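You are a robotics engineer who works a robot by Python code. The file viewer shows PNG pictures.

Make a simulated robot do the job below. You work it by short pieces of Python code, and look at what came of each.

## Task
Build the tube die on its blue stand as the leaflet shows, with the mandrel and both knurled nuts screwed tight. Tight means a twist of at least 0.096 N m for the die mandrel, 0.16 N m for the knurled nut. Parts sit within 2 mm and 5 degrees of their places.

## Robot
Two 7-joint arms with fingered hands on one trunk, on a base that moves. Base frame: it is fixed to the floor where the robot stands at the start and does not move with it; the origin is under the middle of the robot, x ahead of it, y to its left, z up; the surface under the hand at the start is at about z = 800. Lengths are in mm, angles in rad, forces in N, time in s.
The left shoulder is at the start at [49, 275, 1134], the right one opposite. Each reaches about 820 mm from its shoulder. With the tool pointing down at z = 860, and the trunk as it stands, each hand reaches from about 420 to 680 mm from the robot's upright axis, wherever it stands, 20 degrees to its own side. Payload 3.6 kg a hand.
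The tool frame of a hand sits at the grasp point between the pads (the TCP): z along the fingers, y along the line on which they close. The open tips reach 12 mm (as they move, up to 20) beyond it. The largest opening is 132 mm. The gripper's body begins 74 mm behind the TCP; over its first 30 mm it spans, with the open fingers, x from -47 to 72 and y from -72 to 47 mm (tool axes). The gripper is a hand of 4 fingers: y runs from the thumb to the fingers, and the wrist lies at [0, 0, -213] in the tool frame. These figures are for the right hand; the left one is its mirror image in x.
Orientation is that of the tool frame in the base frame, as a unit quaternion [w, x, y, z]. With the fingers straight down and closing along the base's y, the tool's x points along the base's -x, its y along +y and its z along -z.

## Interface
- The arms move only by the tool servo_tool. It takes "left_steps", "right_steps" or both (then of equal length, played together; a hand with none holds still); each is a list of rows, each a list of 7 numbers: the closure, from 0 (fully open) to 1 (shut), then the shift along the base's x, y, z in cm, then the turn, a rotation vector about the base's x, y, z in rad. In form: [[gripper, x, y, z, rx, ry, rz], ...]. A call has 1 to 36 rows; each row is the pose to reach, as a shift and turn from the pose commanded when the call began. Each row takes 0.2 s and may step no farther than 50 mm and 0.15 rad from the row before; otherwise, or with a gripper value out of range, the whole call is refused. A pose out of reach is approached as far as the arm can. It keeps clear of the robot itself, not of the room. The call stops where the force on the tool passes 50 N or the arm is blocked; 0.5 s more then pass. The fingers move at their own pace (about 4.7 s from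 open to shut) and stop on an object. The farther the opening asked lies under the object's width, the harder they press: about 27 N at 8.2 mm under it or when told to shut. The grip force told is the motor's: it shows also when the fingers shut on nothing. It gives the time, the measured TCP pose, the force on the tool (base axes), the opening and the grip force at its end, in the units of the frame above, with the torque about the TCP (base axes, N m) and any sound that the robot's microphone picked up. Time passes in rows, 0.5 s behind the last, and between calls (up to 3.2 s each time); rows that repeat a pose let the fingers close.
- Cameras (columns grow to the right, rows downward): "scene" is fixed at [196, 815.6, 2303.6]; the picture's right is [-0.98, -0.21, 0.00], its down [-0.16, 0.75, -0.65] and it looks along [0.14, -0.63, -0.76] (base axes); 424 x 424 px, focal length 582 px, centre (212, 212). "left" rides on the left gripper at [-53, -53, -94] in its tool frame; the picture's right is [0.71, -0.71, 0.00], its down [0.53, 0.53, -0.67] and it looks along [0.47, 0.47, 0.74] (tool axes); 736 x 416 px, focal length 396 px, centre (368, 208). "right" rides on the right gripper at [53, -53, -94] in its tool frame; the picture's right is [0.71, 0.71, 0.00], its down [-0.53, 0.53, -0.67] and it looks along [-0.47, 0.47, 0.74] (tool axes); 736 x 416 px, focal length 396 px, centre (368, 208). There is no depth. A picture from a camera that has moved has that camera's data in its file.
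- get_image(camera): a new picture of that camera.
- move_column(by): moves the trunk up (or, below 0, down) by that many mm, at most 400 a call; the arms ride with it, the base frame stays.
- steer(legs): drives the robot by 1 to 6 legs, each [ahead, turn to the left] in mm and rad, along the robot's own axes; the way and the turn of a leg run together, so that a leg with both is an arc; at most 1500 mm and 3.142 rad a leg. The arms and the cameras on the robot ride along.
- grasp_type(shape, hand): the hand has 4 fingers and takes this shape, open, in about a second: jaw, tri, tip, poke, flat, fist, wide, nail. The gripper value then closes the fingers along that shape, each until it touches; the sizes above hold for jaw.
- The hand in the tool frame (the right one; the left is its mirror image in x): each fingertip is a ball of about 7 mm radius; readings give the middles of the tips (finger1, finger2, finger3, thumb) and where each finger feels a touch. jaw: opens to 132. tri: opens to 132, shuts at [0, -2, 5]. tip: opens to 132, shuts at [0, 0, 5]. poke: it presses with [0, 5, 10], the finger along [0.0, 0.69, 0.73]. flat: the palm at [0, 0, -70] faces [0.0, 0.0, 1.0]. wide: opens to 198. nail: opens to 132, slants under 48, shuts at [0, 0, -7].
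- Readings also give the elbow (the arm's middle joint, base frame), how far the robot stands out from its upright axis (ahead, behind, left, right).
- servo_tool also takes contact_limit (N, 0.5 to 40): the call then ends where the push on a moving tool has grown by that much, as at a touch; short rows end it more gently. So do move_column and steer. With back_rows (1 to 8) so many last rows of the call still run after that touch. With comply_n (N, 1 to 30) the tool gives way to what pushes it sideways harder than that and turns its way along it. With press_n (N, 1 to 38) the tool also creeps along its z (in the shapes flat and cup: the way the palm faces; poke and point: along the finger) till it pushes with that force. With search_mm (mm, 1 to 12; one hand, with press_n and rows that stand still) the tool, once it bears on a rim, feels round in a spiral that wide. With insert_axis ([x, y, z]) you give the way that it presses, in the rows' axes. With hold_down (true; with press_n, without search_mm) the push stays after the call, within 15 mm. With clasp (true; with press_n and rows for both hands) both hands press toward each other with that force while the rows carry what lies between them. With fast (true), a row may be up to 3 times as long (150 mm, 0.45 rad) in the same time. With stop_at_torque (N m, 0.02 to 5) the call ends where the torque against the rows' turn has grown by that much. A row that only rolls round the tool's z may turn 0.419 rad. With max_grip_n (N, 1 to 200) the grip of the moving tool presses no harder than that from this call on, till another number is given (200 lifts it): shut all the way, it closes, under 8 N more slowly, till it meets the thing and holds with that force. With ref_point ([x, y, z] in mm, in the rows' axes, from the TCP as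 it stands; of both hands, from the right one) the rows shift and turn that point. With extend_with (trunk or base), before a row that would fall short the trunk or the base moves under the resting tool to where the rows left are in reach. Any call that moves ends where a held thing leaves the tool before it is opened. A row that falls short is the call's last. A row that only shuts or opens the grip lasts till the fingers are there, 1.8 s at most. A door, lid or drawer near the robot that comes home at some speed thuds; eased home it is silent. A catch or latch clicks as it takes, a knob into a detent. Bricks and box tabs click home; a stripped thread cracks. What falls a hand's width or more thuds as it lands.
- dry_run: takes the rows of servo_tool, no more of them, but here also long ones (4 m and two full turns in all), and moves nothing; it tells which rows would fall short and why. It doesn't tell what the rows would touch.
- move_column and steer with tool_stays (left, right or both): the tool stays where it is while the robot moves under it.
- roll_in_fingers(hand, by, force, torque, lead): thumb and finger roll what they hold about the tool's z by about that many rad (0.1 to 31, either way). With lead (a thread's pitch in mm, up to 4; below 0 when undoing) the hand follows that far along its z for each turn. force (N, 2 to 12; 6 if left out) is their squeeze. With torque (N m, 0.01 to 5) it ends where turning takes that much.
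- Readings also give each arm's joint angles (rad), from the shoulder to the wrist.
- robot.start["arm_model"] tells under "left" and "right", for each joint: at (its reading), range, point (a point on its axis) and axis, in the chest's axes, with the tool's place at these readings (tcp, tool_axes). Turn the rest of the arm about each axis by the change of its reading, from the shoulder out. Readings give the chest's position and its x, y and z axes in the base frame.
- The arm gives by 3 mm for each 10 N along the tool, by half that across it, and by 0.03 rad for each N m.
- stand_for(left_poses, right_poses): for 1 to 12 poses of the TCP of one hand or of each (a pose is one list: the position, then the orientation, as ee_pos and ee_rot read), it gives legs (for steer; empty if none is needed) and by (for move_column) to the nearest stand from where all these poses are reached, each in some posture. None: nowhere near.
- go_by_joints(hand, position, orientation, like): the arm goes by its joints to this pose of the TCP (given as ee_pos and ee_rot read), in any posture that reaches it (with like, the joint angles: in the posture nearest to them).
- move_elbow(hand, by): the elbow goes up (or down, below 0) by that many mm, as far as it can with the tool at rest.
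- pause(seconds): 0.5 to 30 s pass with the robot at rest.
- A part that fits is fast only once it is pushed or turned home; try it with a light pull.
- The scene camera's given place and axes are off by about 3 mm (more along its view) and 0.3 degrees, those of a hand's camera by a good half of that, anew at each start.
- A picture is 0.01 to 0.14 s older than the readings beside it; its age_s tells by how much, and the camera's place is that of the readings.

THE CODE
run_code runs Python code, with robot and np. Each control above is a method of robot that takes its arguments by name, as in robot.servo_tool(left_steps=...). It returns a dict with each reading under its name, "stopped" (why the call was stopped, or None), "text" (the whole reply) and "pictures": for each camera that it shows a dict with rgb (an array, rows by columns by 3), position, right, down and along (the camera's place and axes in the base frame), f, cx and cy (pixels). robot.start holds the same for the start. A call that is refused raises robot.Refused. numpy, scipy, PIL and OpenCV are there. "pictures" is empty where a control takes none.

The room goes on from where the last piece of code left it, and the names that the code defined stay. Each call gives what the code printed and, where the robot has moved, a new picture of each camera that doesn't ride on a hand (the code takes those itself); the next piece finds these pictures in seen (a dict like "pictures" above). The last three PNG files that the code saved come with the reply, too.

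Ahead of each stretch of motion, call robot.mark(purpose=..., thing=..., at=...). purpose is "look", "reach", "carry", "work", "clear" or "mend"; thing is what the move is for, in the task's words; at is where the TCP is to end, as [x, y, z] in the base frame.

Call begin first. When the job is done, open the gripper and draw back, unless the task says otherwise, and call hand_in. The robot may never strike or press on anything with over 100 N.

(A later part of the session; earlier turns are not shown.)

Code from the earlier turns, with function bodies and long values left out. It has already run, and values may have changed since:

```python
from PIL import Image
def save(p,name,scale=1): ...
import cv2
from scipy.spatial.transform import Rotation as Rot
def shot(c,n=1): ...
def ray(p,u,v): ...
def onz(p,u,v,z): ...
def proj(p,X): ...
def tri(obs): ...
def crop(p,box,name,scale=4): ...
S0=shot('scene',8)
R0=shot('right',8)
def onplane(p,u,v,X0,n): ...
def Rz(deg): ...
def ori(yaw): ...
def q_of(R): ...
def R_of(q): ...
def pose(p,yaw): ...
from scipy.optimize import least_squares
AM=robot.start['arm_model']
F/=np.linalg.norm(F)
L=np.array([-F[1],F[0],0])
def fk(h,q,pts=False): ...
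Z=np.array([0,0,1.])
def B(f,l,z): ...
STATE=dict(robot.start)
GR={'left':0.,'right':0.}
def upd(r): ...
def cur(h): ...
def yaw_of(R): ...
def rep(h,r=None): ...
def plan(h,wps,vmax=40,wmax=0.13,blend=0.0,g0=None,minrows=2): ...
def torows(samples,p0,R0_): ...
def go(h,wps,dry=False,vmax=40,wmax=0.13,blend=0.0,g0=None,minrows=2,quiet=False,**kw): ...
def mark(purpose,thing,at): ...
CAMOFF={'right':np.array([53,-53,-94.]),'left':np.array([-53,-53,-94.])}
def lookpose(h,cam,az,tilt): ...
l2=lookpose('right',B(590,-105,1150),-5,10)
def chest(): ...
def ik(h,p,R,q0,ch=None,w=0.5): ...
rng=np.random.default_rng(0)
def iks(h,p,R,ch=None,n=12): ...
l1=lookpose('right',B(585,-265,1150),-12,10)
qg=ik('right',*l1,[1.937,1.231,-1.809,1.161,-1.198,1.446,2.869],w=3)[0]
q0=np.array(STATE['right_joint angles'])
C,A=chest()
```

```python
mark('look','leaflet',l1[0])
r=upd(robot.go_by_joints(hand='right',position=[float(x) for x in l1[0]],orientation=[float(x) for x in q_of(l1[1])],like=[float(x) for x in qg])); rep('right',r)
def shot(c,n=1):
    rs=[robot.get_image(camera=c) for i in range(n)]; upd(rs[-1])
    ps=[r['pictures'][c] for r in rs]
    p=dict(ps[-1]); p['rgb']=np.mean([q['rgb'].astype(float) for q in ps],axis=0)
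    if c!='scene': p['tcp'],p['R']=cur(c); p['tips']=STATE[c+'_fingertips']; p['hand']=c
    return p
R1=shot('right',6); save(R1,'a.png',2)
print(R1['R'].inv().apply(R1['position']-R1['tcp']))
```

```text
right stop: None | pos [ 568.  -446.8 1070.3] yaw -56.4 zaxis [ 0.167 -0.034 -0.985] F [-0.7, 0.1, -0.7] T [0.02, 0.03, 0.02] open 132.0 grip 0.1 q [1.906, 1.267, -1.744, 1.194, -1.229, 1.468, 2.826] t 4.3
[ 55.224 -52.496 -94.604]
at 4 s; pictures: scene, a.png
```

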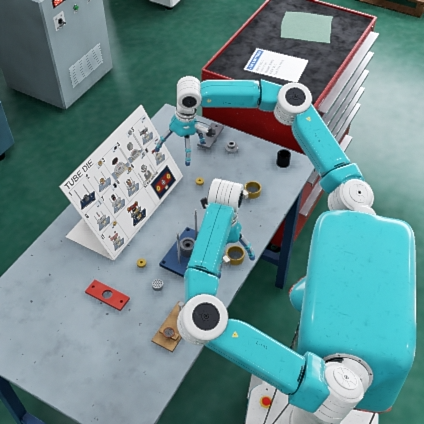

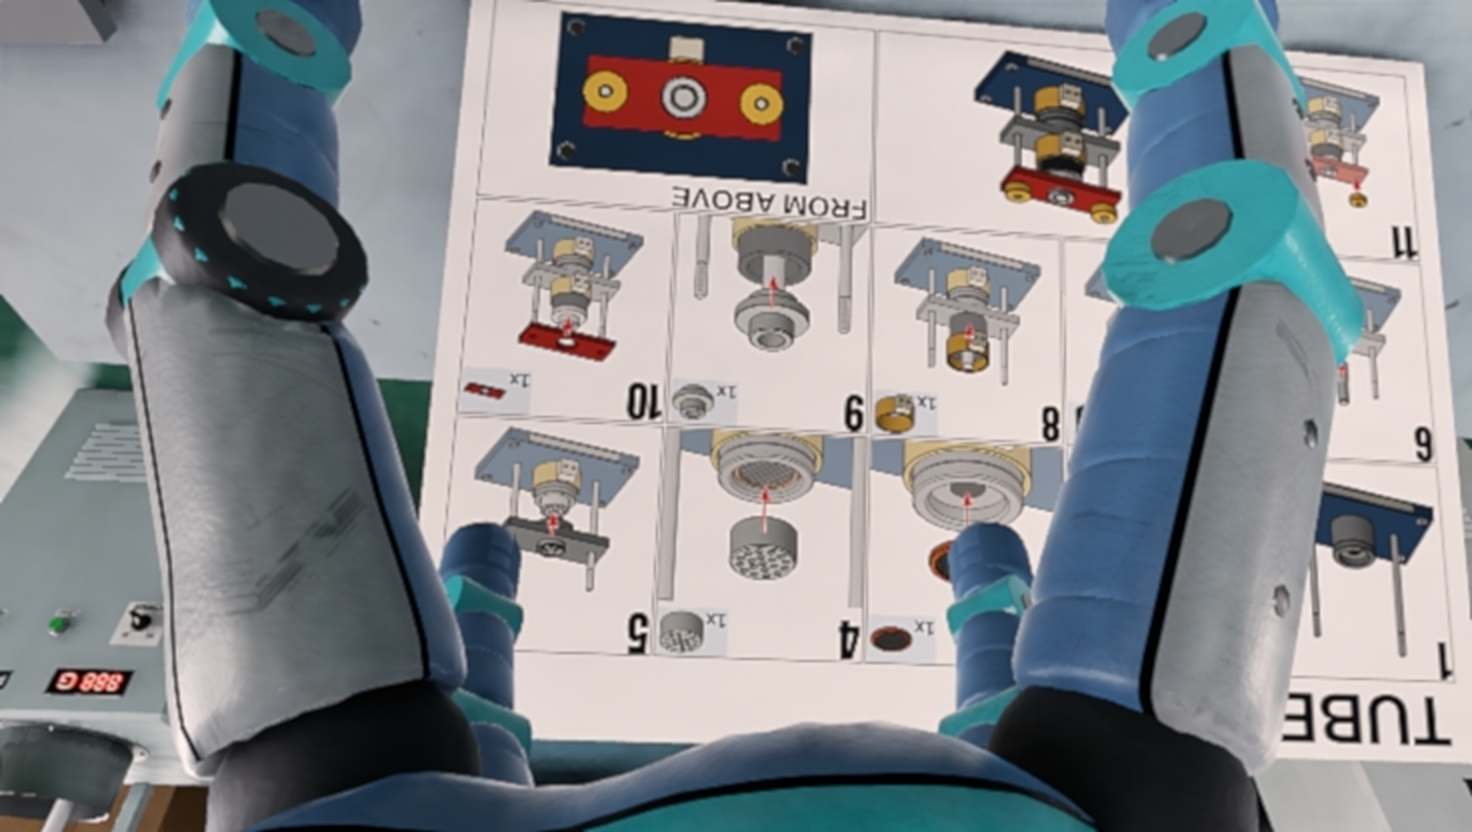

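```python
def cropr(p,box,name,scale=4):
    im=Image.fromarray(np.clip(p['rgb'],0,255).astype(np.uint8)).crop(box)
    im=im.resize((int(im.width*scale),int(im.height*scale)),Image.LANCZOS).rotate(180); im.save(name)
cropr(R1,(215,100,545,335),'a.png',5)
cropr(R1,(260,0,580,120),'b.png',5)
l2=lookpose('right',B(575,-110,1150),-5,8)
mark('look','leaflet',l2[0])
go('right',[l2])
R2=shot('right',6); cropr(R2,(170,0,570,350),'c.png',4)
```

```text
right stop: None | pos [ 603.2 -283.6 1066.2] yaw -49.9 zaxis [ 0.141 -0.018 -0.99 ] F [-0.9, 0.4, 0.1] T [0.01, -0.02, 0.03] open 132.0 grip 0.0 q [1.929, 0.93, -1.682, 1.11, -1.201, 1.487, 2.972] t 6.2
at 6 s; pictures: scene, a.png, b.png, c.png
```

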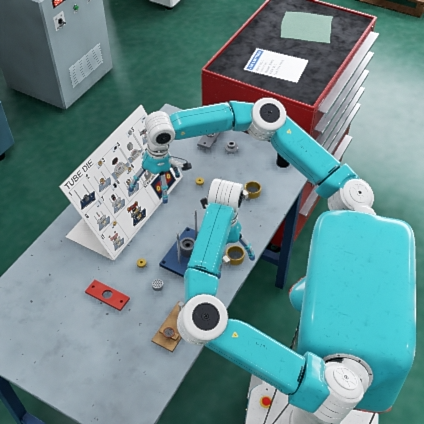

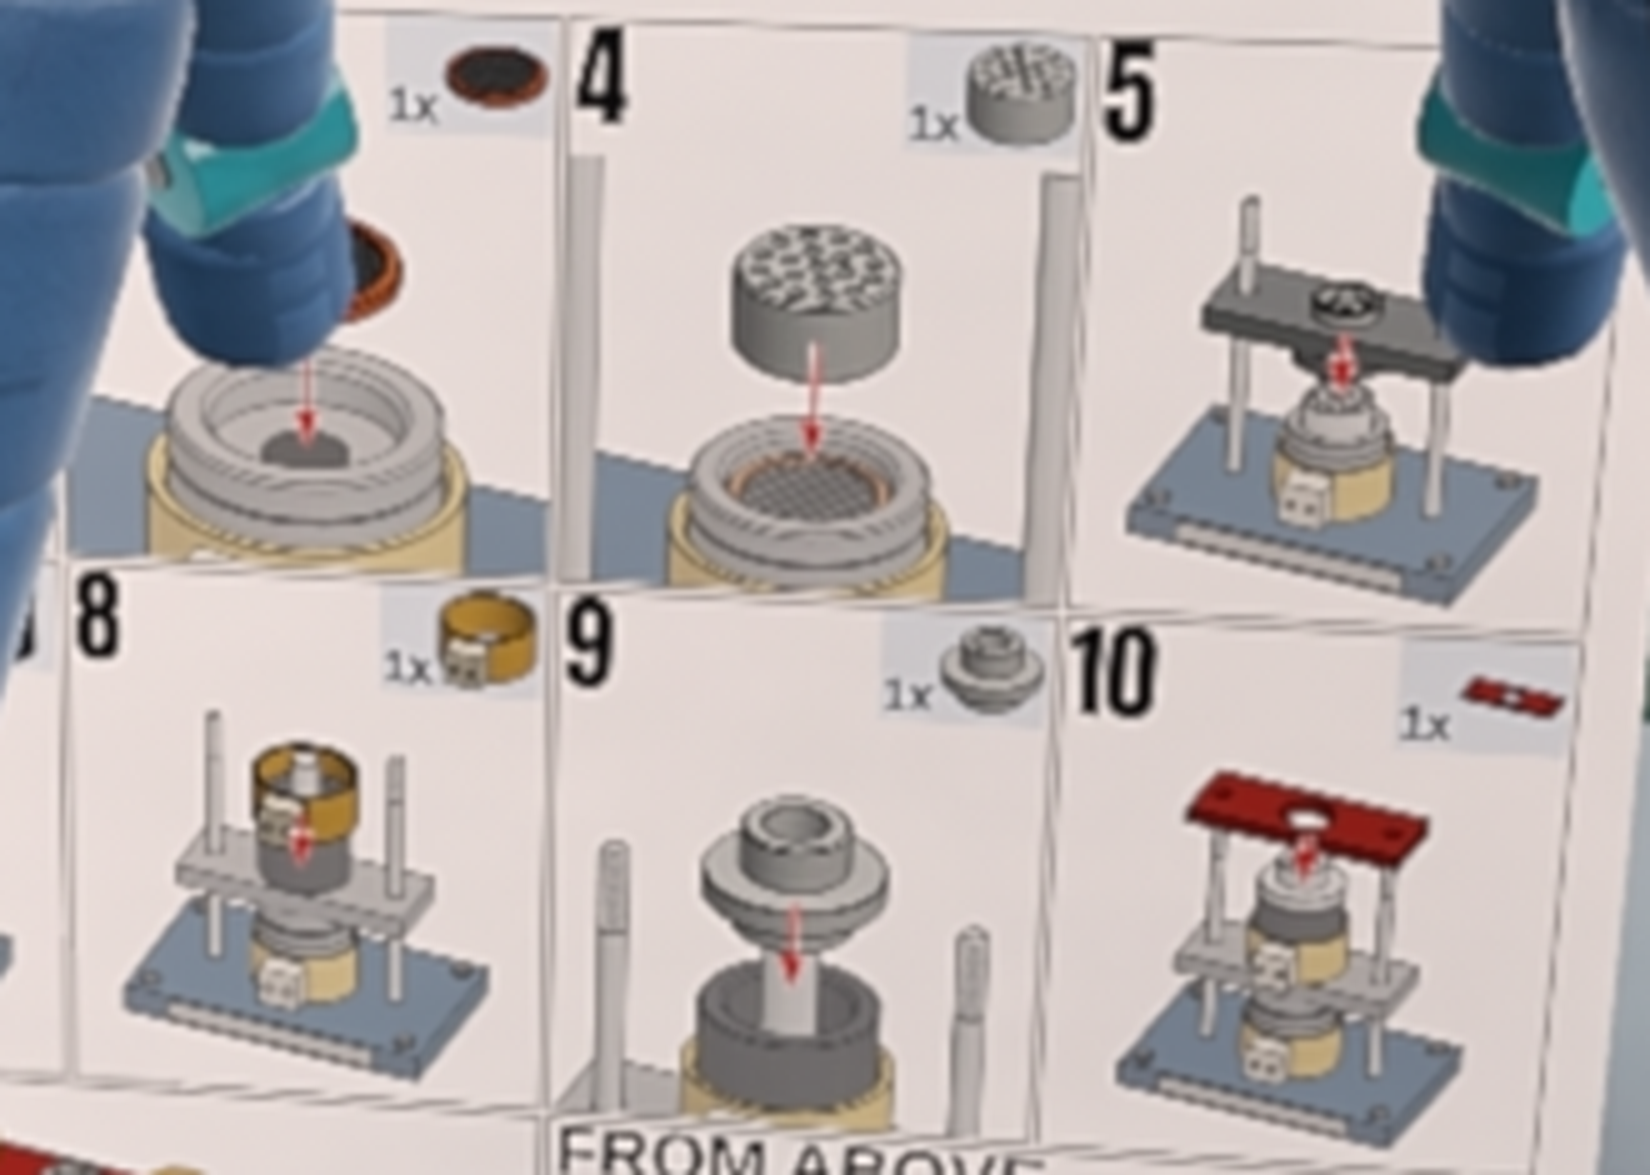

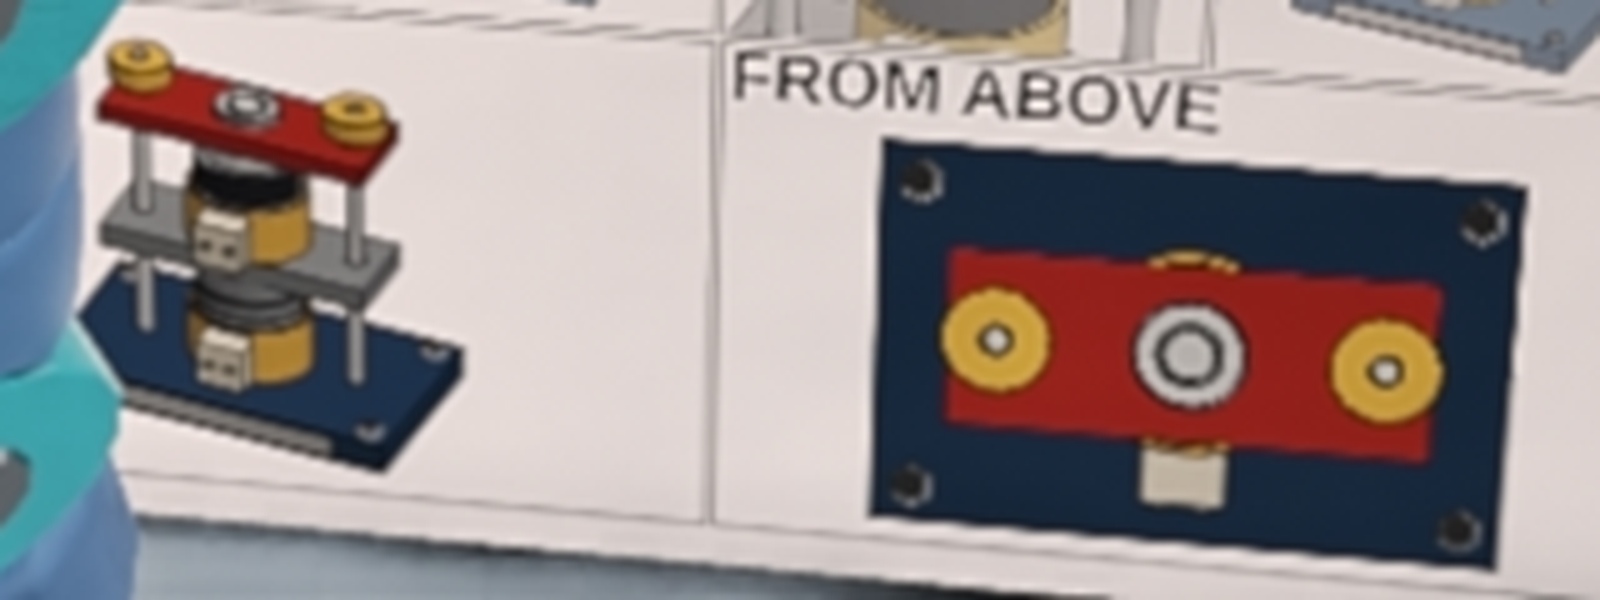

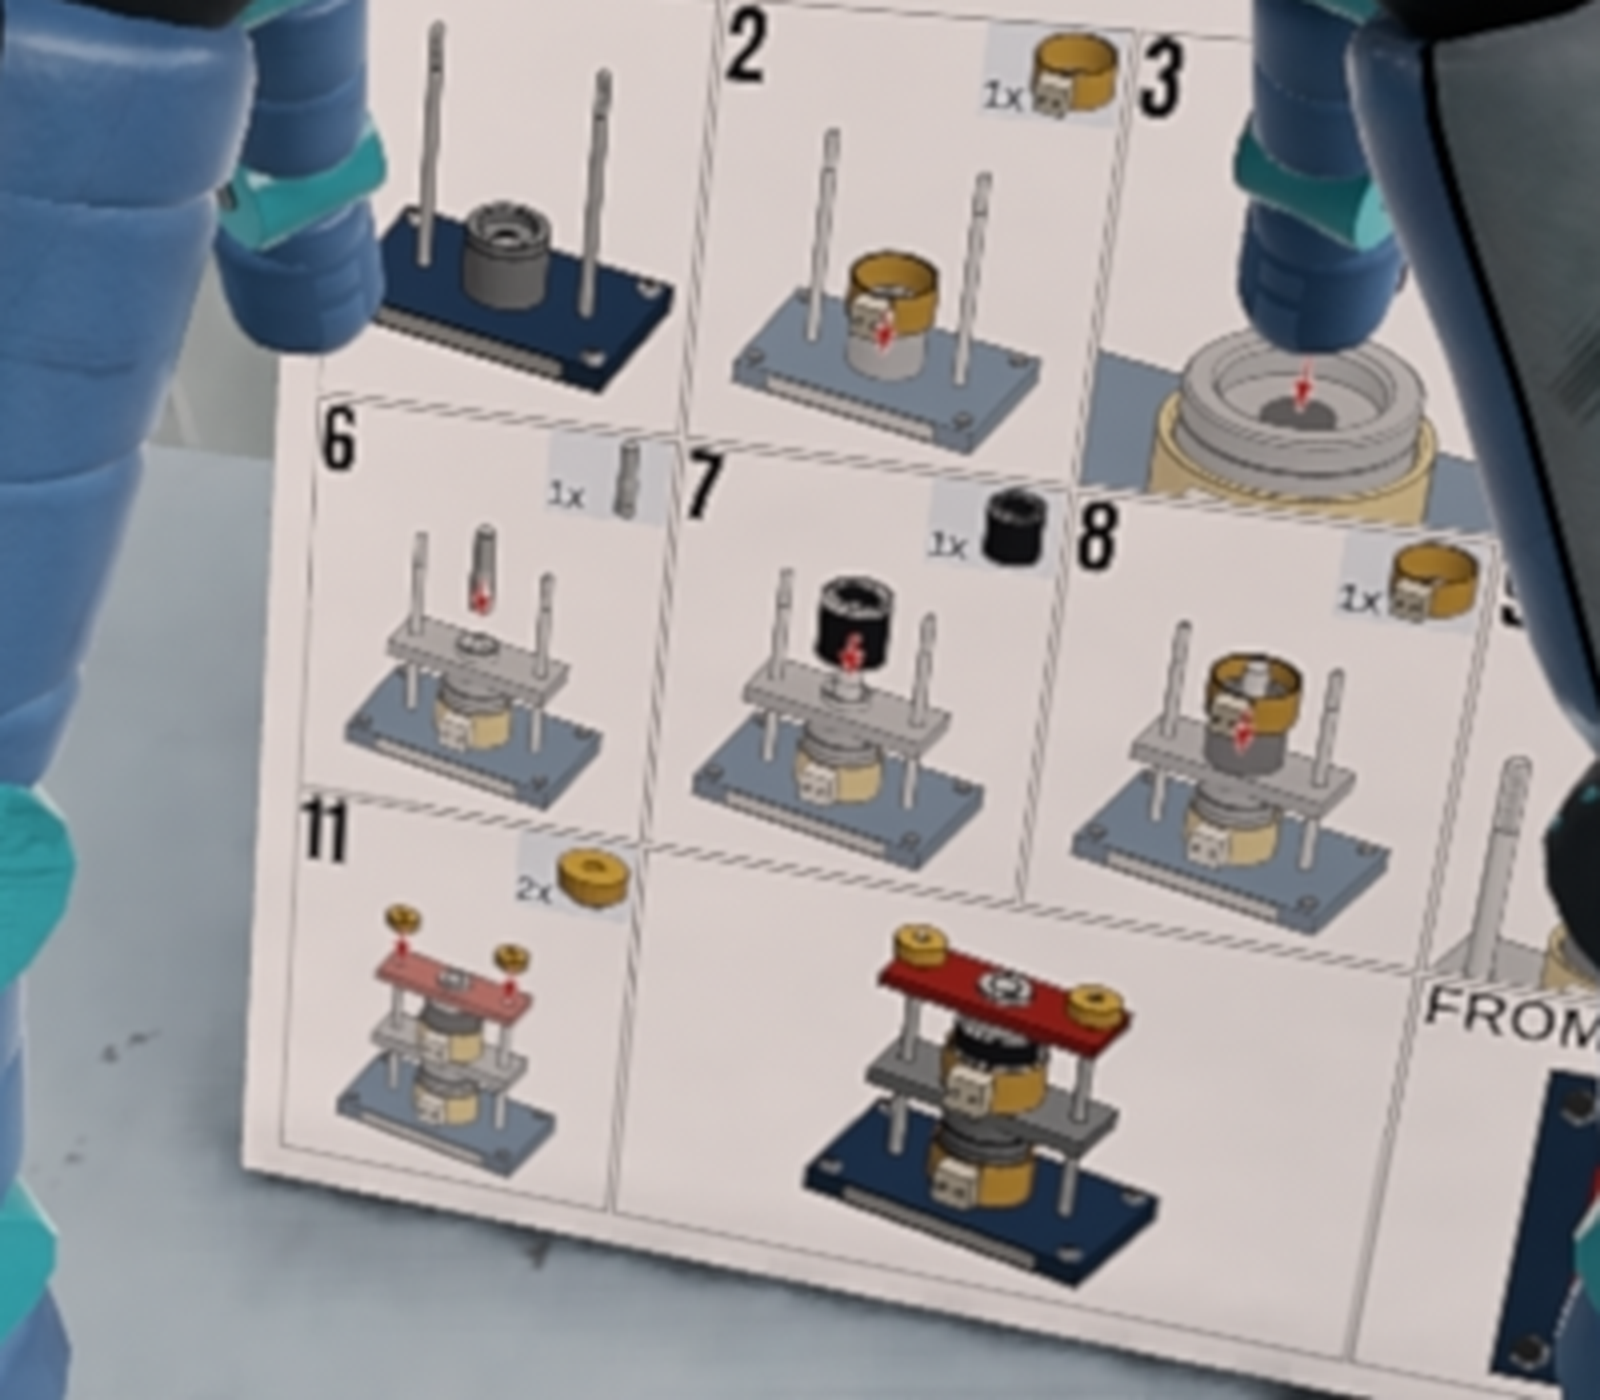

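```python
c0=lambda x,y:(R0,290+x/5,50+y/5)
print('rodR top',tri([c0(311,783),(S0,180+124/8,110+805/8)]))
print('rodL top',tri([c0(513,1052),(S0,55+984/8,95+1108/8)]))
print('rodR bot',onz(*c0(327,435),815))
for xy in [(102,422),(447,252),(692,690),(388,815)]: print(onz(*c0(*xy),815))
a=onz(*c0(781,208),828); b=onz(*c0(768,361),828); print(a,b,np.degrees(np.arctan2(*(b-a)[[1,0]])))
print(onz(*c0(664,208),828)-onz(*c0(898,208),828))
print(STATE['text'])
```

```text
rodR top (array([ 483.91 , -287.279,  962.998]), [np.float64(0.20015215422660676), np.float64(0.2001521542267741)])
rodL top (array([ 513.032, -189.296,  965.112]), [np.float64(0.5883604609231162), np.float64(0.5883604609233029)])
rodR bot [ 484.481 -286.169  815.   ]
[ 525.811 -333.399  815.   ]
[ 422.309 -302.375  815.   ]
[ 470.428 -142.228  815.   ]
[ 574.715 -171.712  815.   ]
[ 350.548 -256.777  828.   ] [ 379.427 -224.673  828.   ] 48.02734326934153
[ 41.468 -41.426   0.   ]
taken
at 6 s; pictures: none, as the robot has not moved
```

```python
mark('reach','heater band',[351,-256,825])
go('right',[([450,-268,1045],ori(-38)),([375,-260,970],ori(-25))],blend=0.7)
R3=shot('right',6); save(R3,'a.png',2)
```

```text
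right stop: None | pos [ 372.8 -259.1  971.9] yaw -25.0 zaxis [-0.004  0.001 -1.   ] F [-0.8, -0.9, 0.8] T [-0.02, 0.01, -0.01] open 132.0 grip 0.0 q [2.332, 1.225, -2.258, 2.176, -1.101, 1.025, 3.012] t 8.4
at 8 s; pictures: scene, a.png
```

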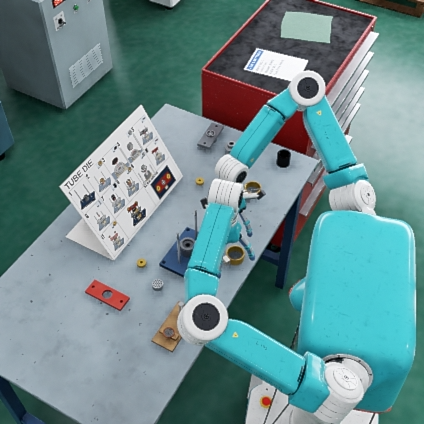

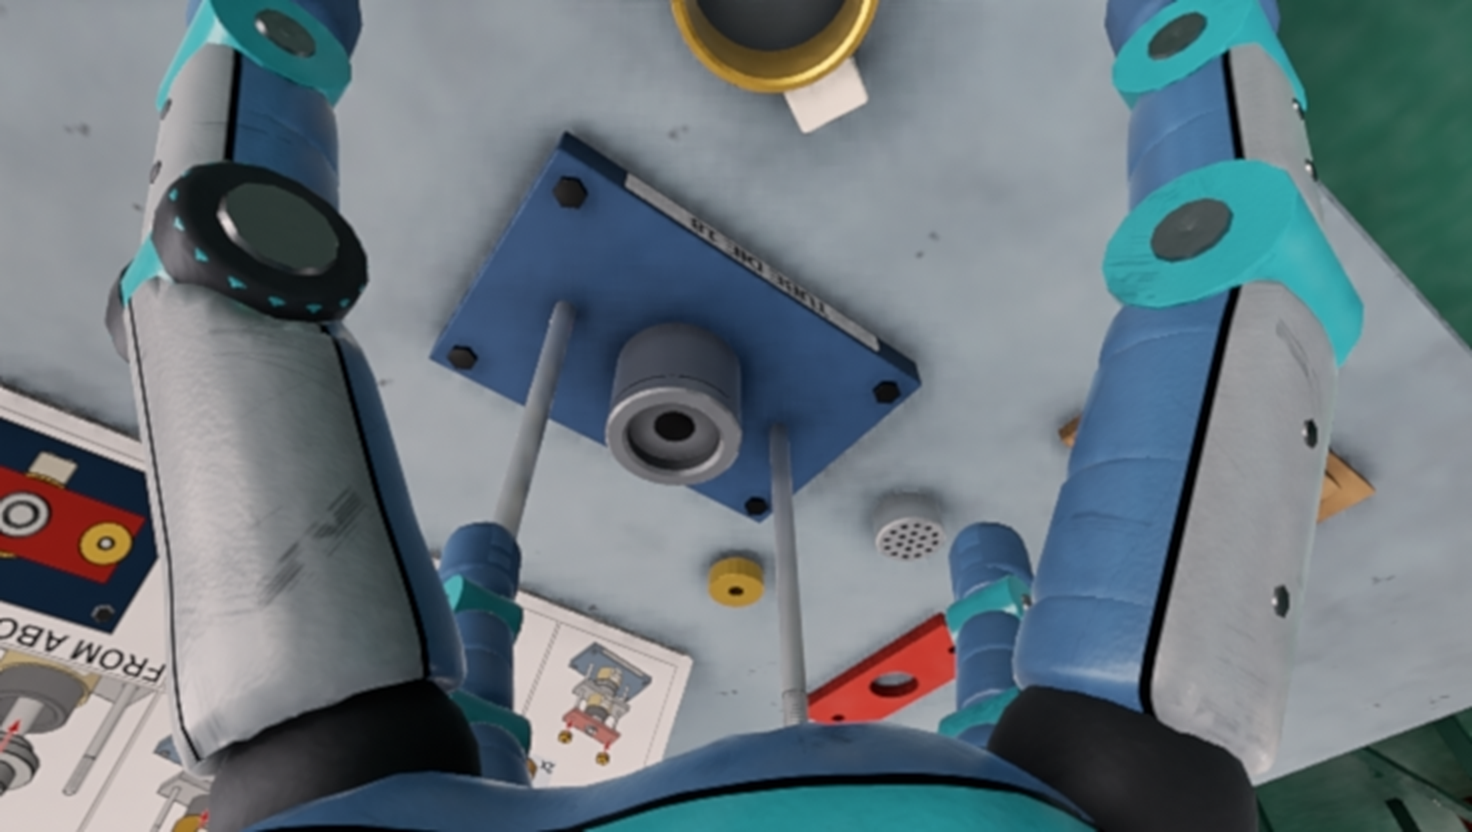

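```python
def gw(w): return float(np.clip(1-w/132,0,1))
go('right',[([351,-256.5,875],ori(3),gw(100))])
R4=shot('right',6); save(R4,'a.png',2); print(STATE['right_fingertips'])
```

```text
right stop: None | pos [ 351.6 -257.5  874. ] yaw 3.0 zaxis [-0.     0.002 -1.   ] F [1.2, 0.8, 0.0] T [-0.05, 0.0, 0.0] open 82.3 grip 0.1 q [2.059, 1.157, -2.243, 2.272, -1.456, 0.85, 2.793] t 10.1
[[41.5, 0.2, 4.6], [0.1, 40.8, 4.7], [-40.8, -0.5, 6.3], [-0.2, -47.3, 5.1]]
at 10 s; pictures: scene, a.png
```

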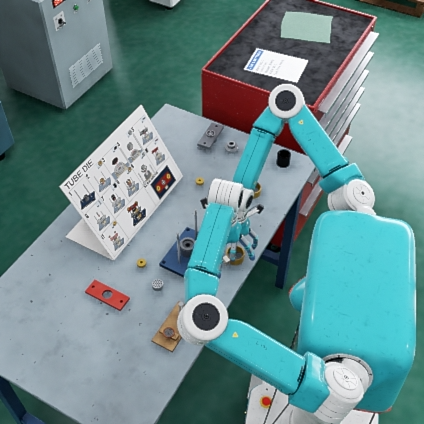

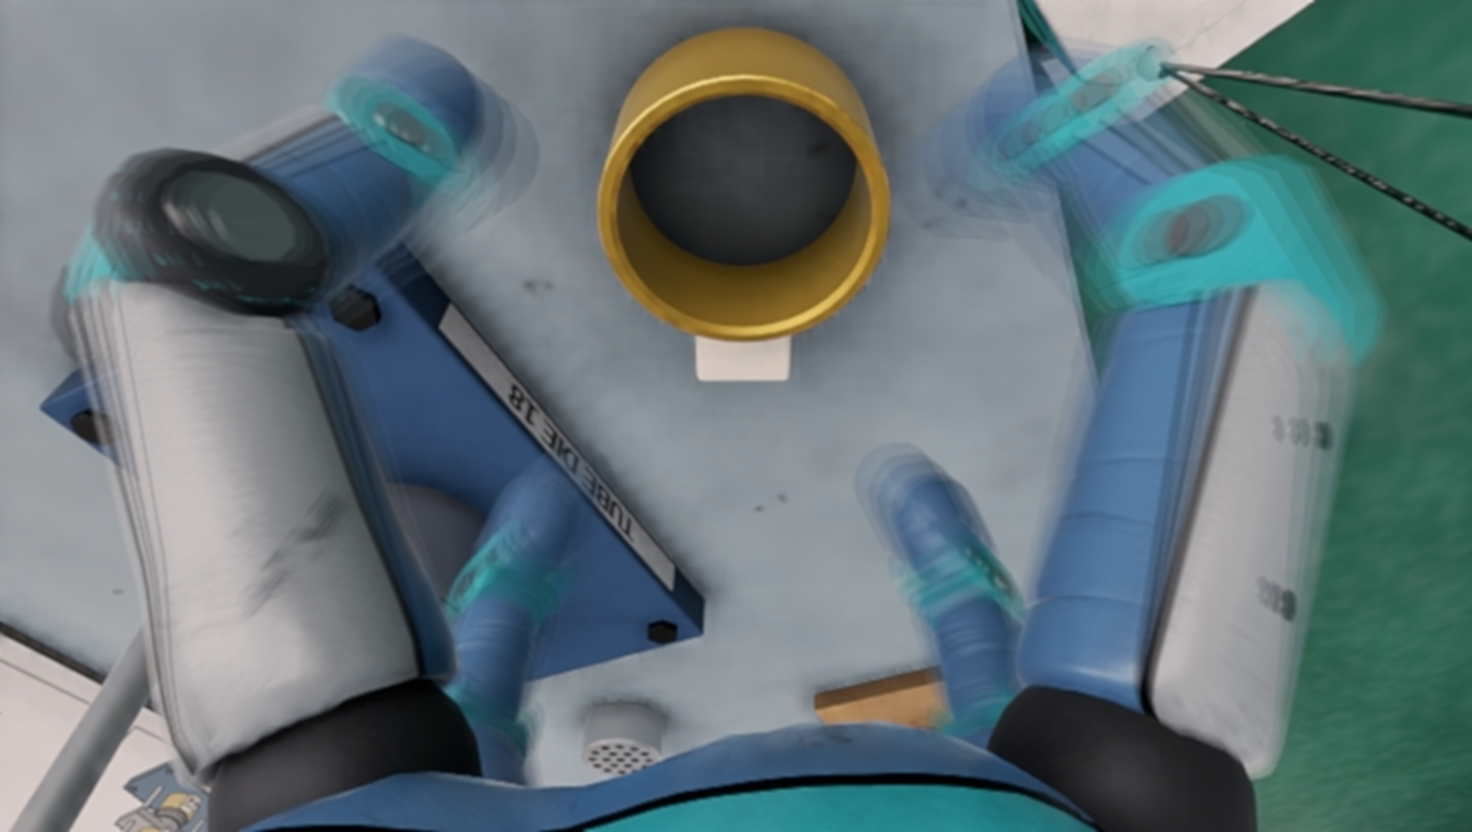

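```python
R4=shot('right',4); rep('right'); print(STATE['right_fingertips'],GR)
def circ(c,r,n=90,R=None):
    t=np.linspace(0,2*np.pi,n,endpoint=False); d=np.stack([np.cos(t),np.sin(t),0*t],1)*r
    if R is not None: d=R.apply(d)
    return np.array(c,float)+d
def overlay(p,curves,box=None,name='a.png',scale=4,gain=1.0,gamma=1.0,grid=0):
    box=box or (0,0,p['rgb'].shape[1],p['rgb'].shape[0])
    a=np.clip(255*(np.clip(p['rgb'],0,255)/255.)**gamma*gain,0,255).astype(np.uint8)
    im=Image.fromarray(a).crop(box); im=np.array(im.resize((int(im.width*scale),int(im.height*scale)),Image.BICUBIC))
    cols=[(255,0,0),(0,255,0),(255,0,255),(0,255,255),(255,255,0),(255,128,0)]
    for i,c in enumerate(curves):
        for u,v in np.atleast_2d(proj(p,c)):
            cv2.circle(im,(int(round((u-box[0])*scale-0.5)),int(round((v-box[1])*scale-0.5))),1,cols[i%6],-1)
    Image.fromarray(im).save(name)
overlay(R4,[circ([351,-256.5,828],29),circ([351,-256.5,800],25.5)],None,'a.png',2)
```

```text
right stop: None | pos [ 351.6 -257.5  874. ] yaw 3.0 zaxis [-0.     0.002 -1.   ] F [1.2, 0.8, 0.0] T [-0.05, 0.0, 0.0] open 82.3 grip 0.1 q [2.059, 1.157, -2.243, 2.272, -1.456, 0.85, 2.793] t 10.1
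[[41.5, 0.2, 4.6], [0.1, 40.8, 4.7], [-40.8, -0.5, 6.3], [-0.2, -47.3, 5.1]] {'left': 0.0, 'right': 0.24242424242424243}
at 10 s; pictures: a.png
```

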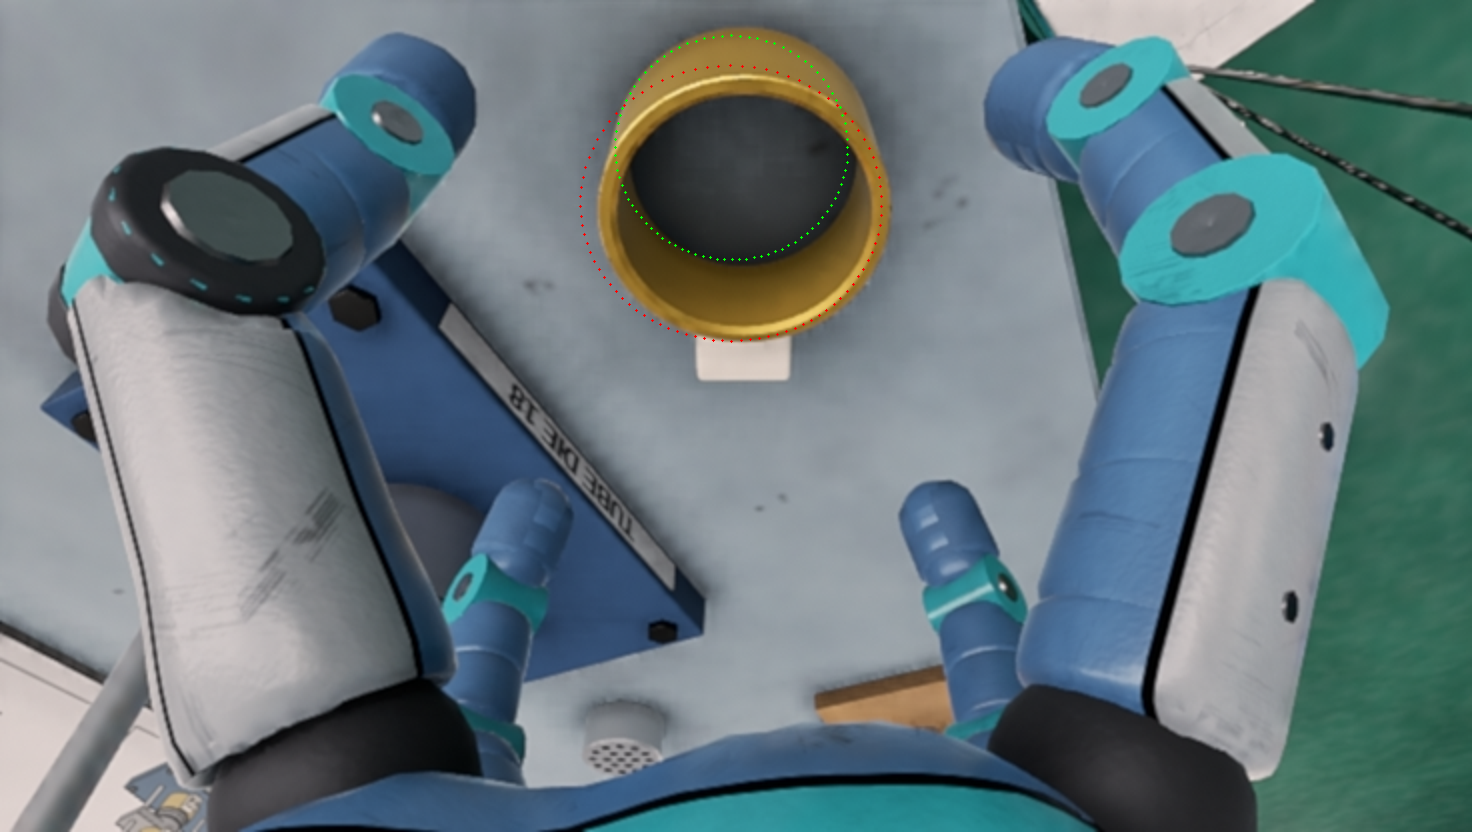

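```python
R0['tcp']=np.array(robot.start['right_ee_pos']);R0['R']=R_of(robot.start['right_ee_rot']);R0['hand']='right'
r=upd(robot.pause(seconds=0.5)); print(r['text'])
R4b=shot('right',1)
for p in [R0,R1,R2,R3,R4,R4b]:
    print(p['R'].inv().apply(p['position']-p['tcp']),p['position']-p['tcp']-p['R'].apply(CAMOFF['right']),p['R'].inv().apply(p['along']),p['R'].inv().apply(p['right']))
overlay(R3,[],(200,50,490,320),'a.png',5); overlay(R4,[],(150,0,470,400),'b.png',4)
```

```text
clock: 10.9
left_ee_pos: [351.6, -53.3, 1103.9]
left_ee_rot: [-0.001, 0.0, 1.0, 0.0]
left_ft_force: [0.1, -0.6, -0.4]
left_mean force: [0.2, -0.06, 0.15]
left_wrist_torque: [0.01, -0.03, 0.0]
left_opening: 131.8
left_grasp_force: 0.1
left_shape: jaw
left_fingertips: [[-73.2, 0.5, 5.3], [0.3, 73.0, 5.1], [73.8, 0.2, 4.7], [-1.2, -72.6, 4.9]]
left_joint angles: [1.923, 0.328, -1.005, 1.485, -1.281, 1.843, 0.073]
left_elbow: [339.9, 223.9, 1235.0]
right_ee_pos: [351.6, -257.5, 873.9]
right_ee_rot: [0.0, -0.025, 1.0, 0.001]
right_ft_force: [-0.5, 0.0, -0.5]
right_mean force: [0.0, 0.17, -0.27]
right_wrist_torque: [-0.01, 0.0, -0.02]
right_opening: 98.2
right_grasp_force: 0.0
right_shape: jaw
right_fingertips: [[57.1, 0.4, 4.3], [-0.1, 56.0, 4.3], [-57.2, 0.1, 4.6], [0.7, -57.1, 5.7]]
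right_joint angles: [2.059, 1.157, -2.243, 2.272, -1.457, 0.85, 2.794]
right_elbow: [259.7, -458.1, 1275.4]
trunk travel left (down, up): [-385.0, 290.0]
robot x, y, heading: [-1.6, -3.7, 0.001]
stands out: [431.0, 250.0, 345.0, 534.0]
chest position: [10.2, -0.1, 1107.6]
chest axes: [[0.999, 0.0, -0.0455], [0.0, 1.0, 0.0], [0.0455, 0.0, 0.999]]
[ 51.  -52.6 -93.9] [ 2.   0.4 -0.1] [-0.471  0.473  0.744] [ 0.708  0.706 -0.001]
[ 55.224 -52.496 -94.604] [-0.879  2.154  0.39 ] [-0.474  0.473  0.743] [0.707 0.707 0.001]
[ 54.537 -52.5   -95.572] [-0.814  1.528  1.444] [-0.474  0.474  0.742] [0.708 0.706 0.   ]
[ 52.648 -53.643 -93.649] [ 0.047 -0.732 -0.352] [-0.474  0.475  0.742] [ 0.707  0.707 -0.   ]
[ 54.048 -51.373 -93.806] [-1.131  1.57  -0.191] [-0.473  0.473  0.743] [ 0.707  0.707 -0.   ]
[ 54.249 -51.567 -93.506] [-1.319  1.37  -0.491] [-0.472  0.474  0.743] [ 0.708  0.706 -0.001]
at 11 s; pictures: scene, a.png, b.png
```

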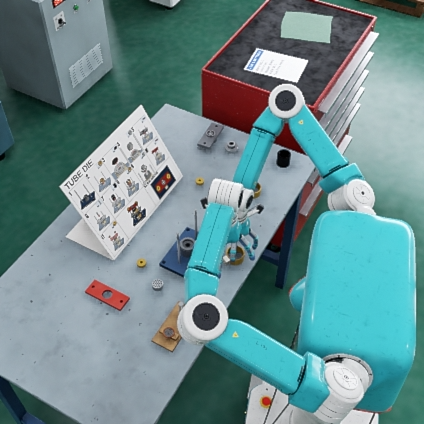

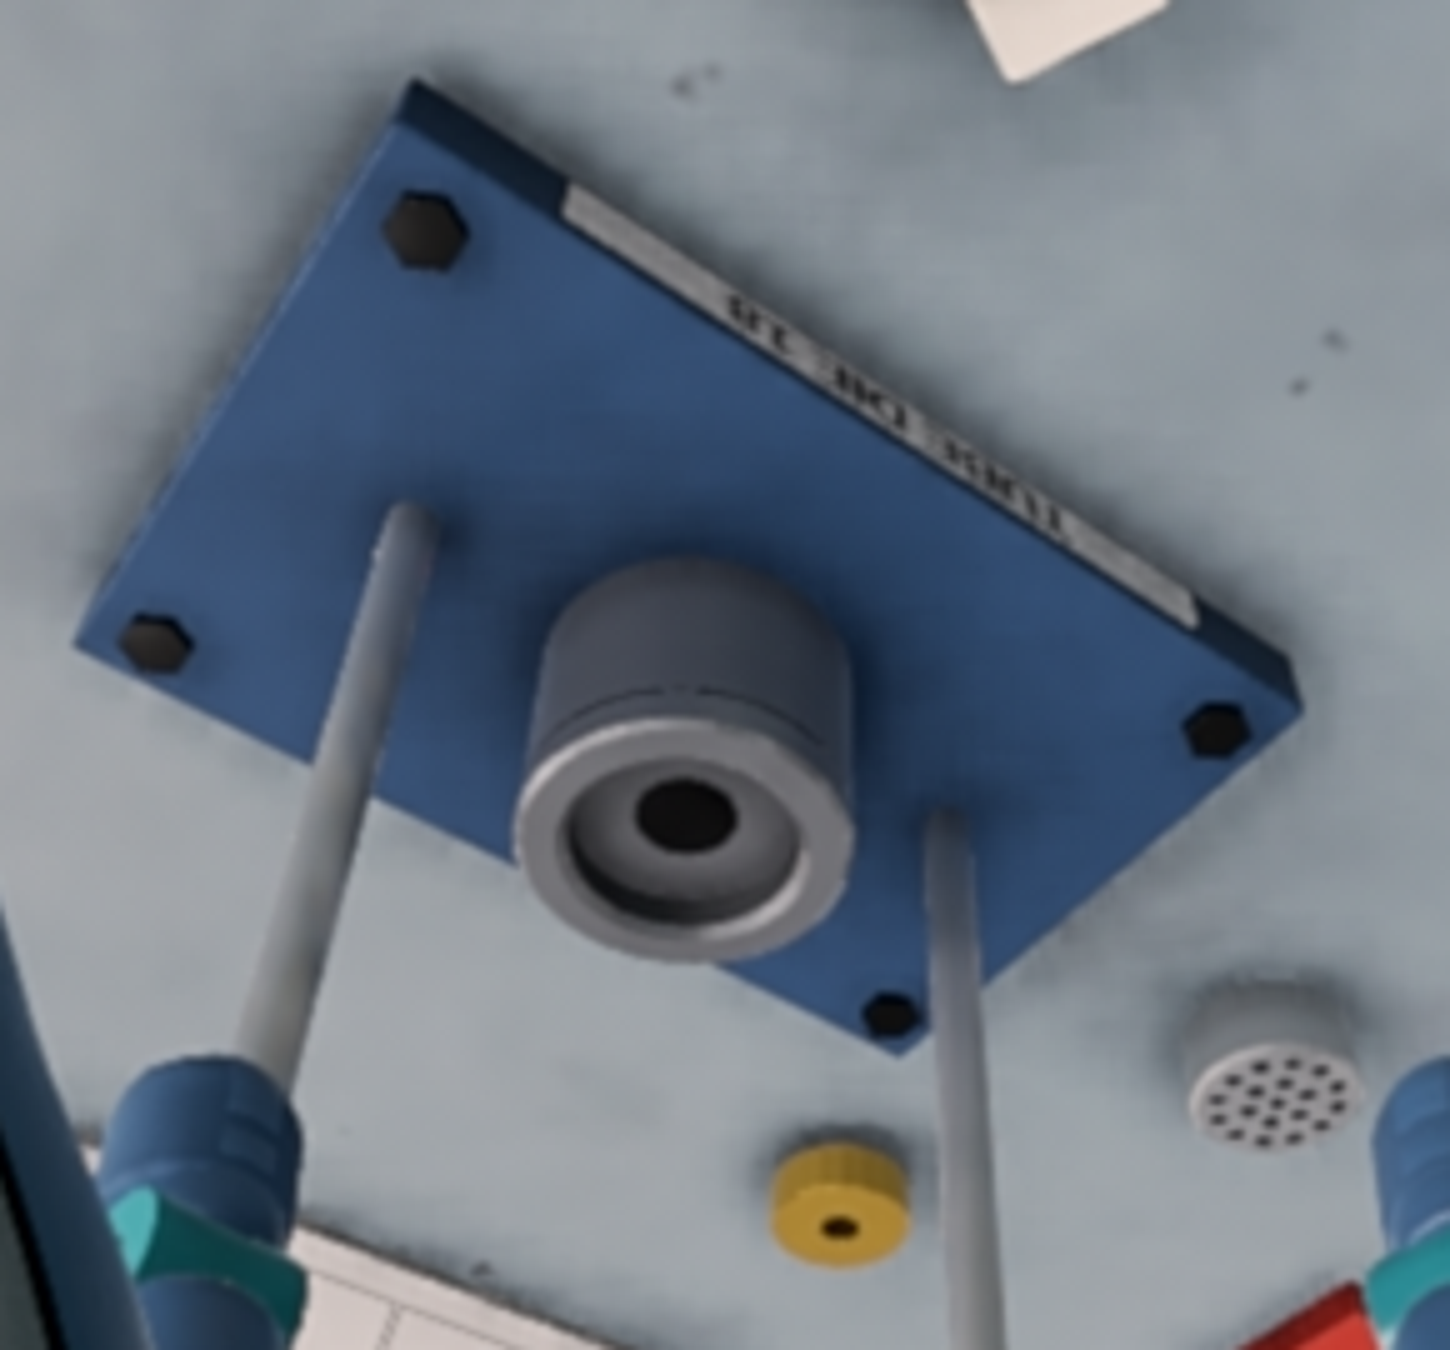

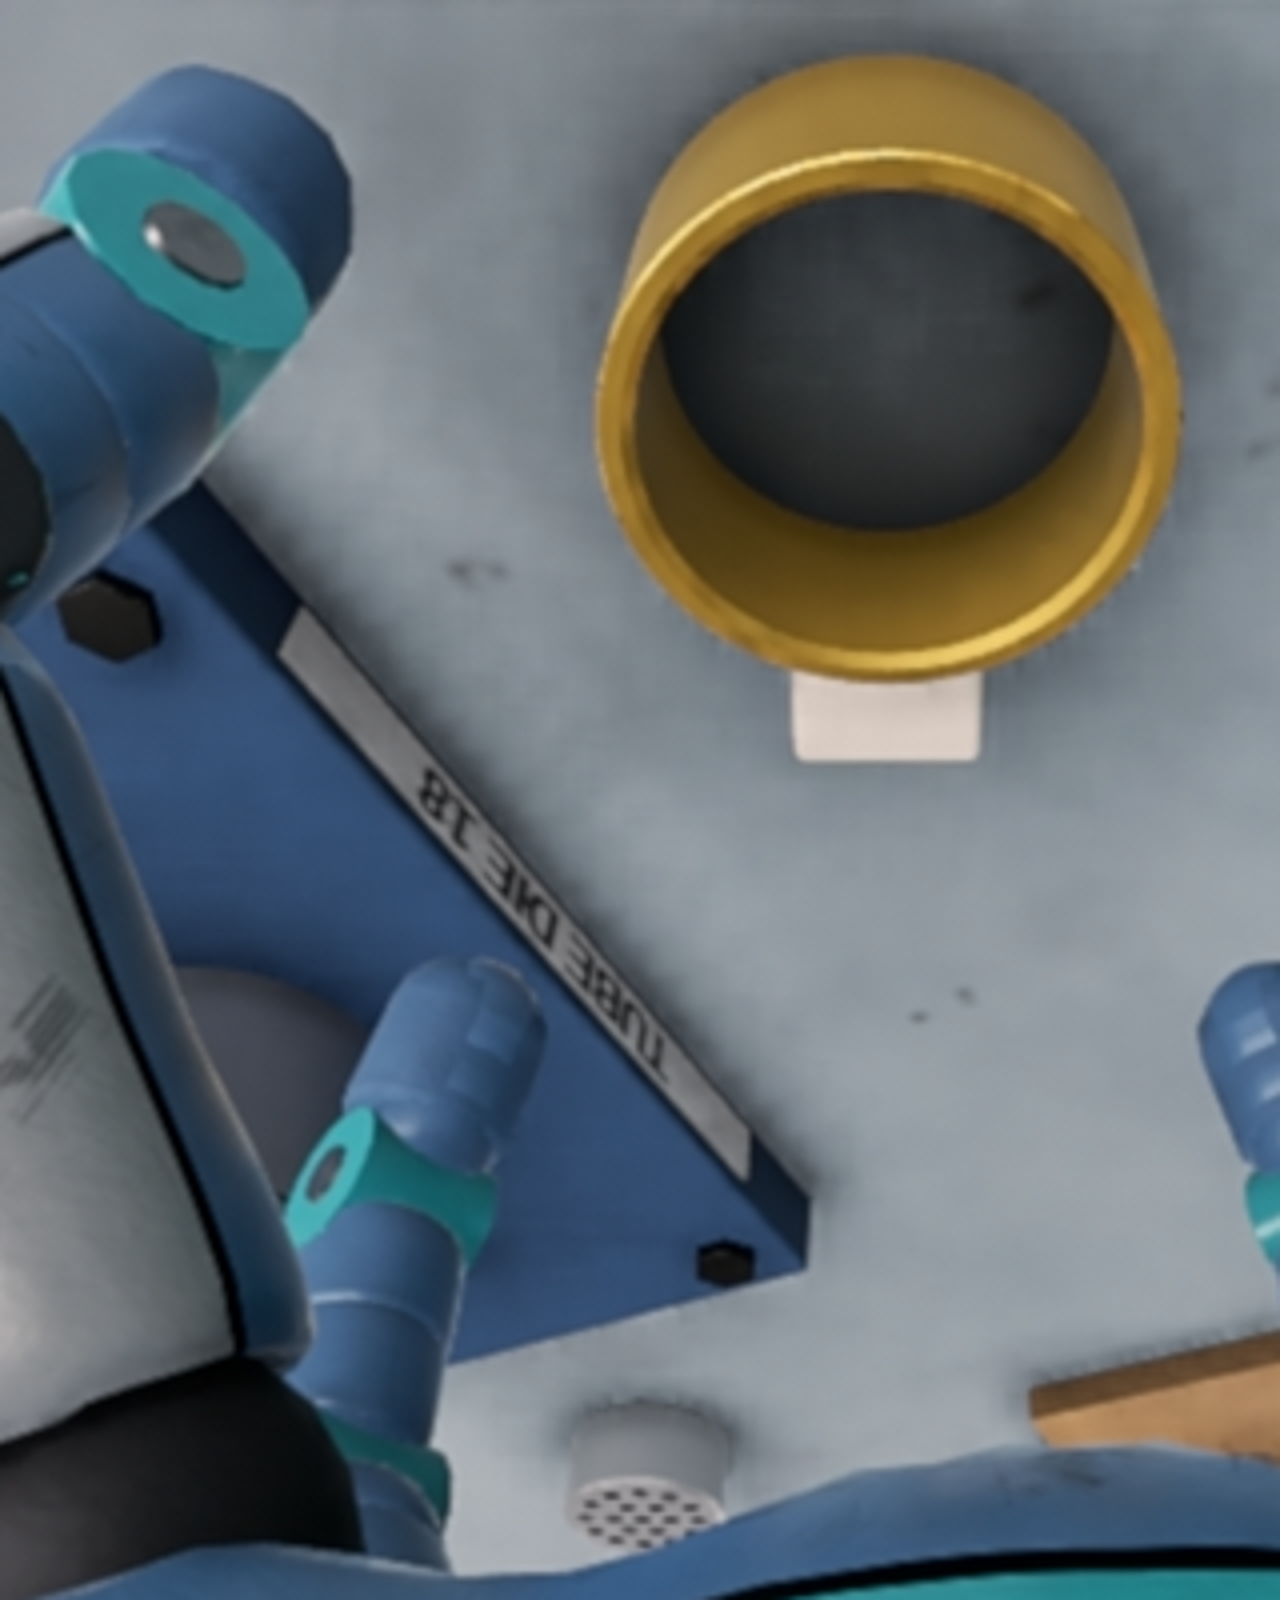

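```python
c1=l1[0]; c2=c1+l2[0]-R1['tcp']; c3=c2+np.array([375,-260,970])-R2['tcp']; c4=c3+np.array([351,-256.5,875])-R3['tcp']
for c,p in [(c1,R1),(c2,R2),(c3,R3),(c4,R4)]:
    print(c,p['tcp']-c,p['position']-p['R'].apply(CAMOFF['right'])-c)
a3=lambda x,y:(R3,200+x/5,50+y/5); a4=lambda x,y:(R4,150+x/4,y/4)
obs={'FLtop':[c0(692,690),a3(1304,712),a4(806,1268)],
'FRtop':[c0(447,255),a3(398,120)],
'BRtop':[c0(102,422),a3(73,645),(R4,20,203.5)],
'BLtop':[c0(388,815),a3(901,1057)],
'FLbot':[a3(1292,658),a4(809,1197)],
'boltFL':[c0(649,689),a3(1217,733),a4(726,1268)],
'hole':[c0(413,636),a3(686,816)],
'nut':[c0(288,911),a3(840,1228)],
'breaker':[c0(570,909),a3(1277,1104),a4(643,1519)],
'speck1':[c0(783,520),a3(1335,340),a4(965,995)],
'speck2':[c0(757,535),a3(1299,386),a4(919,1017)],
'speck3':[c0(563,290),a3(684,86),a4(461,572)],
'lab1':[a3(561,213),a4(277,655)],'lab2':[a3(1198,630),a4(749,1182)]}
for k,o in obs.items():
    X,e=tri(o); print(k,X,np.array(e))
```

```text
[ 567.139 -446.569 1070.444] [ 0.861 -0.231 -0.144] [-0.017  1.923  0.246]
[ 601.897 -284.31  1067.49 ] [ 1.303  0.71  -1.29 ] [0.489 2.238 0.154]
[ 373.697 -260.71   971.29 ] [-0.897  1.61   0.61 ] [-0.85   0.878  0.258]
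[ 351.897 -258.11   874.39 ] [-0.297  0.61  -0.39 ] [-1.428  2.18  -0.581]
FLtop [ 471.135 -141.009  813.972] [0.424 1.474 1.438]
FRtop [ 422.682 -302.16   816.292] [0.216 0.216]
BRtop [ 527.599 -332.584  812.473] [0.352 1.484 1.266]
BLtop [ 572.748 -173.775  817.731] [0.254 0.254]
FLbot [ 472.693 -139.075  797.541] [1.301 1.301]
boltFL [ 478.945 -152.878  816.183] [0.142 1.539 1.626]
hole [ 498.771 -237.744  848.846] [0.354 0.354]
nut [ 629.27  -165.654  816.877] [0.109 0.109]
breaker [561.129 -96.99  815.662] [0.06  1.725 1.676]
speck1 [ 416.379 -162.502  798.08 ] [0.559 1.362 1.475]
speck2 [ 425.135 -163.772  798.294] [0.555 1.423 1.585]
speck3 [ 412.469 -266.066  798.689] [0.667 1.475 1.566]
lab1 [ 429.499 -277.524  811.607] [1.617 1.617]
lab2 [ 463.323 -163.494  811.738] [1.784 1.784]
at 11 s; pictures: none, as the robot has not moved
```

```python
for p,c in [(R0,R0['tcp']),(R1,c1),(R2,c2),(R3,c3),(R4,c4)]:
    p['cmd']=np.array(c); p['pos0']=np.array(p['position'])
for mode in ['given','tcp','cmd']:
    for p in [R0,R3,R4]:
        p['position']=p['pos0'] if mode=='given' else p[mode]+p['R'].apply(CAMOFF['right'])
    print(mode)
    for k in ['speck1','speck2','speck3']:
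        print('  ',[onz(*o,800)[:2] for o in obs[k]])
    for k in ['FLtop','BRtop']:
        print('  ',[onz(*o,814)[:2] for o in obs[k]])
    print('  ',[onz(*o,816)[:2] for o in obs['breaker']])
for p in [R0,R3,R4]: p['position']=p['pos0']
C,A=chest()
for q,c in [([1.906, 1.267, -1.744, 1.194, -1.229, 1.468, 2.826],c1),([1.929, 0.93, -1.682, 1.11, -1.201, 1.487, 2.972],c2),([2.332, 1.225, -2.258, 2.176, -1.101, 1.025, 3.012],c3),([2.059, 1.157, -2.243, 2.272, -1.457, 0.85, 2.794],c4)]:
    print(C+A.T@fk('right',q)[0]-c)
print([shot('right')['position'] for i in range(3)])
```

```text
given
   [array([ 416.234, -163.248]), array([ 416.448, -164.412]), array([ 413.643, -163.709])]
   [array([ 425.076, -164.446]), array([ 425.234, -165.659]), array([ 422.409, -164.619])]
   [array([ 412.645, -266.162]), array([ 412.66, -267.45]), array([ 410.153, -265.601])]
   [array([ 470.862, -141.515]), array([ 472.708, -141.329]), array([ 469.738, -140.415])]
   [array([ 526.36 , -333.084]), array([ 527.584, -333.523]), array([ 524.133, -331.262])]
   [array([560.903, -97.198]), array([562.337, -98.173]), array([558.752, -96.852])]
tcp
   [array([ 414.265, -163.583]), array([ 416.552, -163.519]), array([ 414.903, -165.111])]
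   [array([ 423.109, -164.781]), array([ 425.349, -164.769]), array([ 423.679, -166.022])]
   [array([ 410.675, -266.518]), array([ 412.759, -266.695]), array([ 411.409, -267.119])]
   [array([ 468.905, -141.843]), array([ 472.899, -140.396]), array([ 471.08 , -141.772])]
   [array([ 524.415, -333.453]), array([ 527.852, -332.859]), array([ 525.542, -332.856])]
   [array([558.965, -97.517]), array([562.657, -97.177]), array([560.208, -98.151])]
cmd
   [array([ 414.265, -163.583]), array([ 417.188, -165.408]), array([ 415.463, -165.376])]
   [array([ 423.109, -164.781]), array([ 425.965, -166.654]), array([ 424.259, -166.29 ])]
   [array([ 410.675, -266.518]), array([ 413.404, -268.346]), array([ 411.961, -267.621])]
   [array([ 468.905, -141.843]), array([ 473.384, -142.355]), array([ 471.807, -141.947])]
   [array([ 524.415, -333.453]), array([ 528.204, -334.353]), array([ 526.406, -333.516])]
   [array([558.965, -97.517]), array([562.92 , -99.245]), array([561.17 , -98.209])]
[-0.746  0.531  0.101]
[-0.825  1.258  0.793]
[-1.312  0.685  2.176]
[-0.884  0.373  1.057]
[array([ 300. , -311.9,  967.3]), array([ 300. , -311.9,  967.3]), array([ 300. , -311.9,  967.3])]
at 11 s; pictures: none, as the robot has not moved
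```

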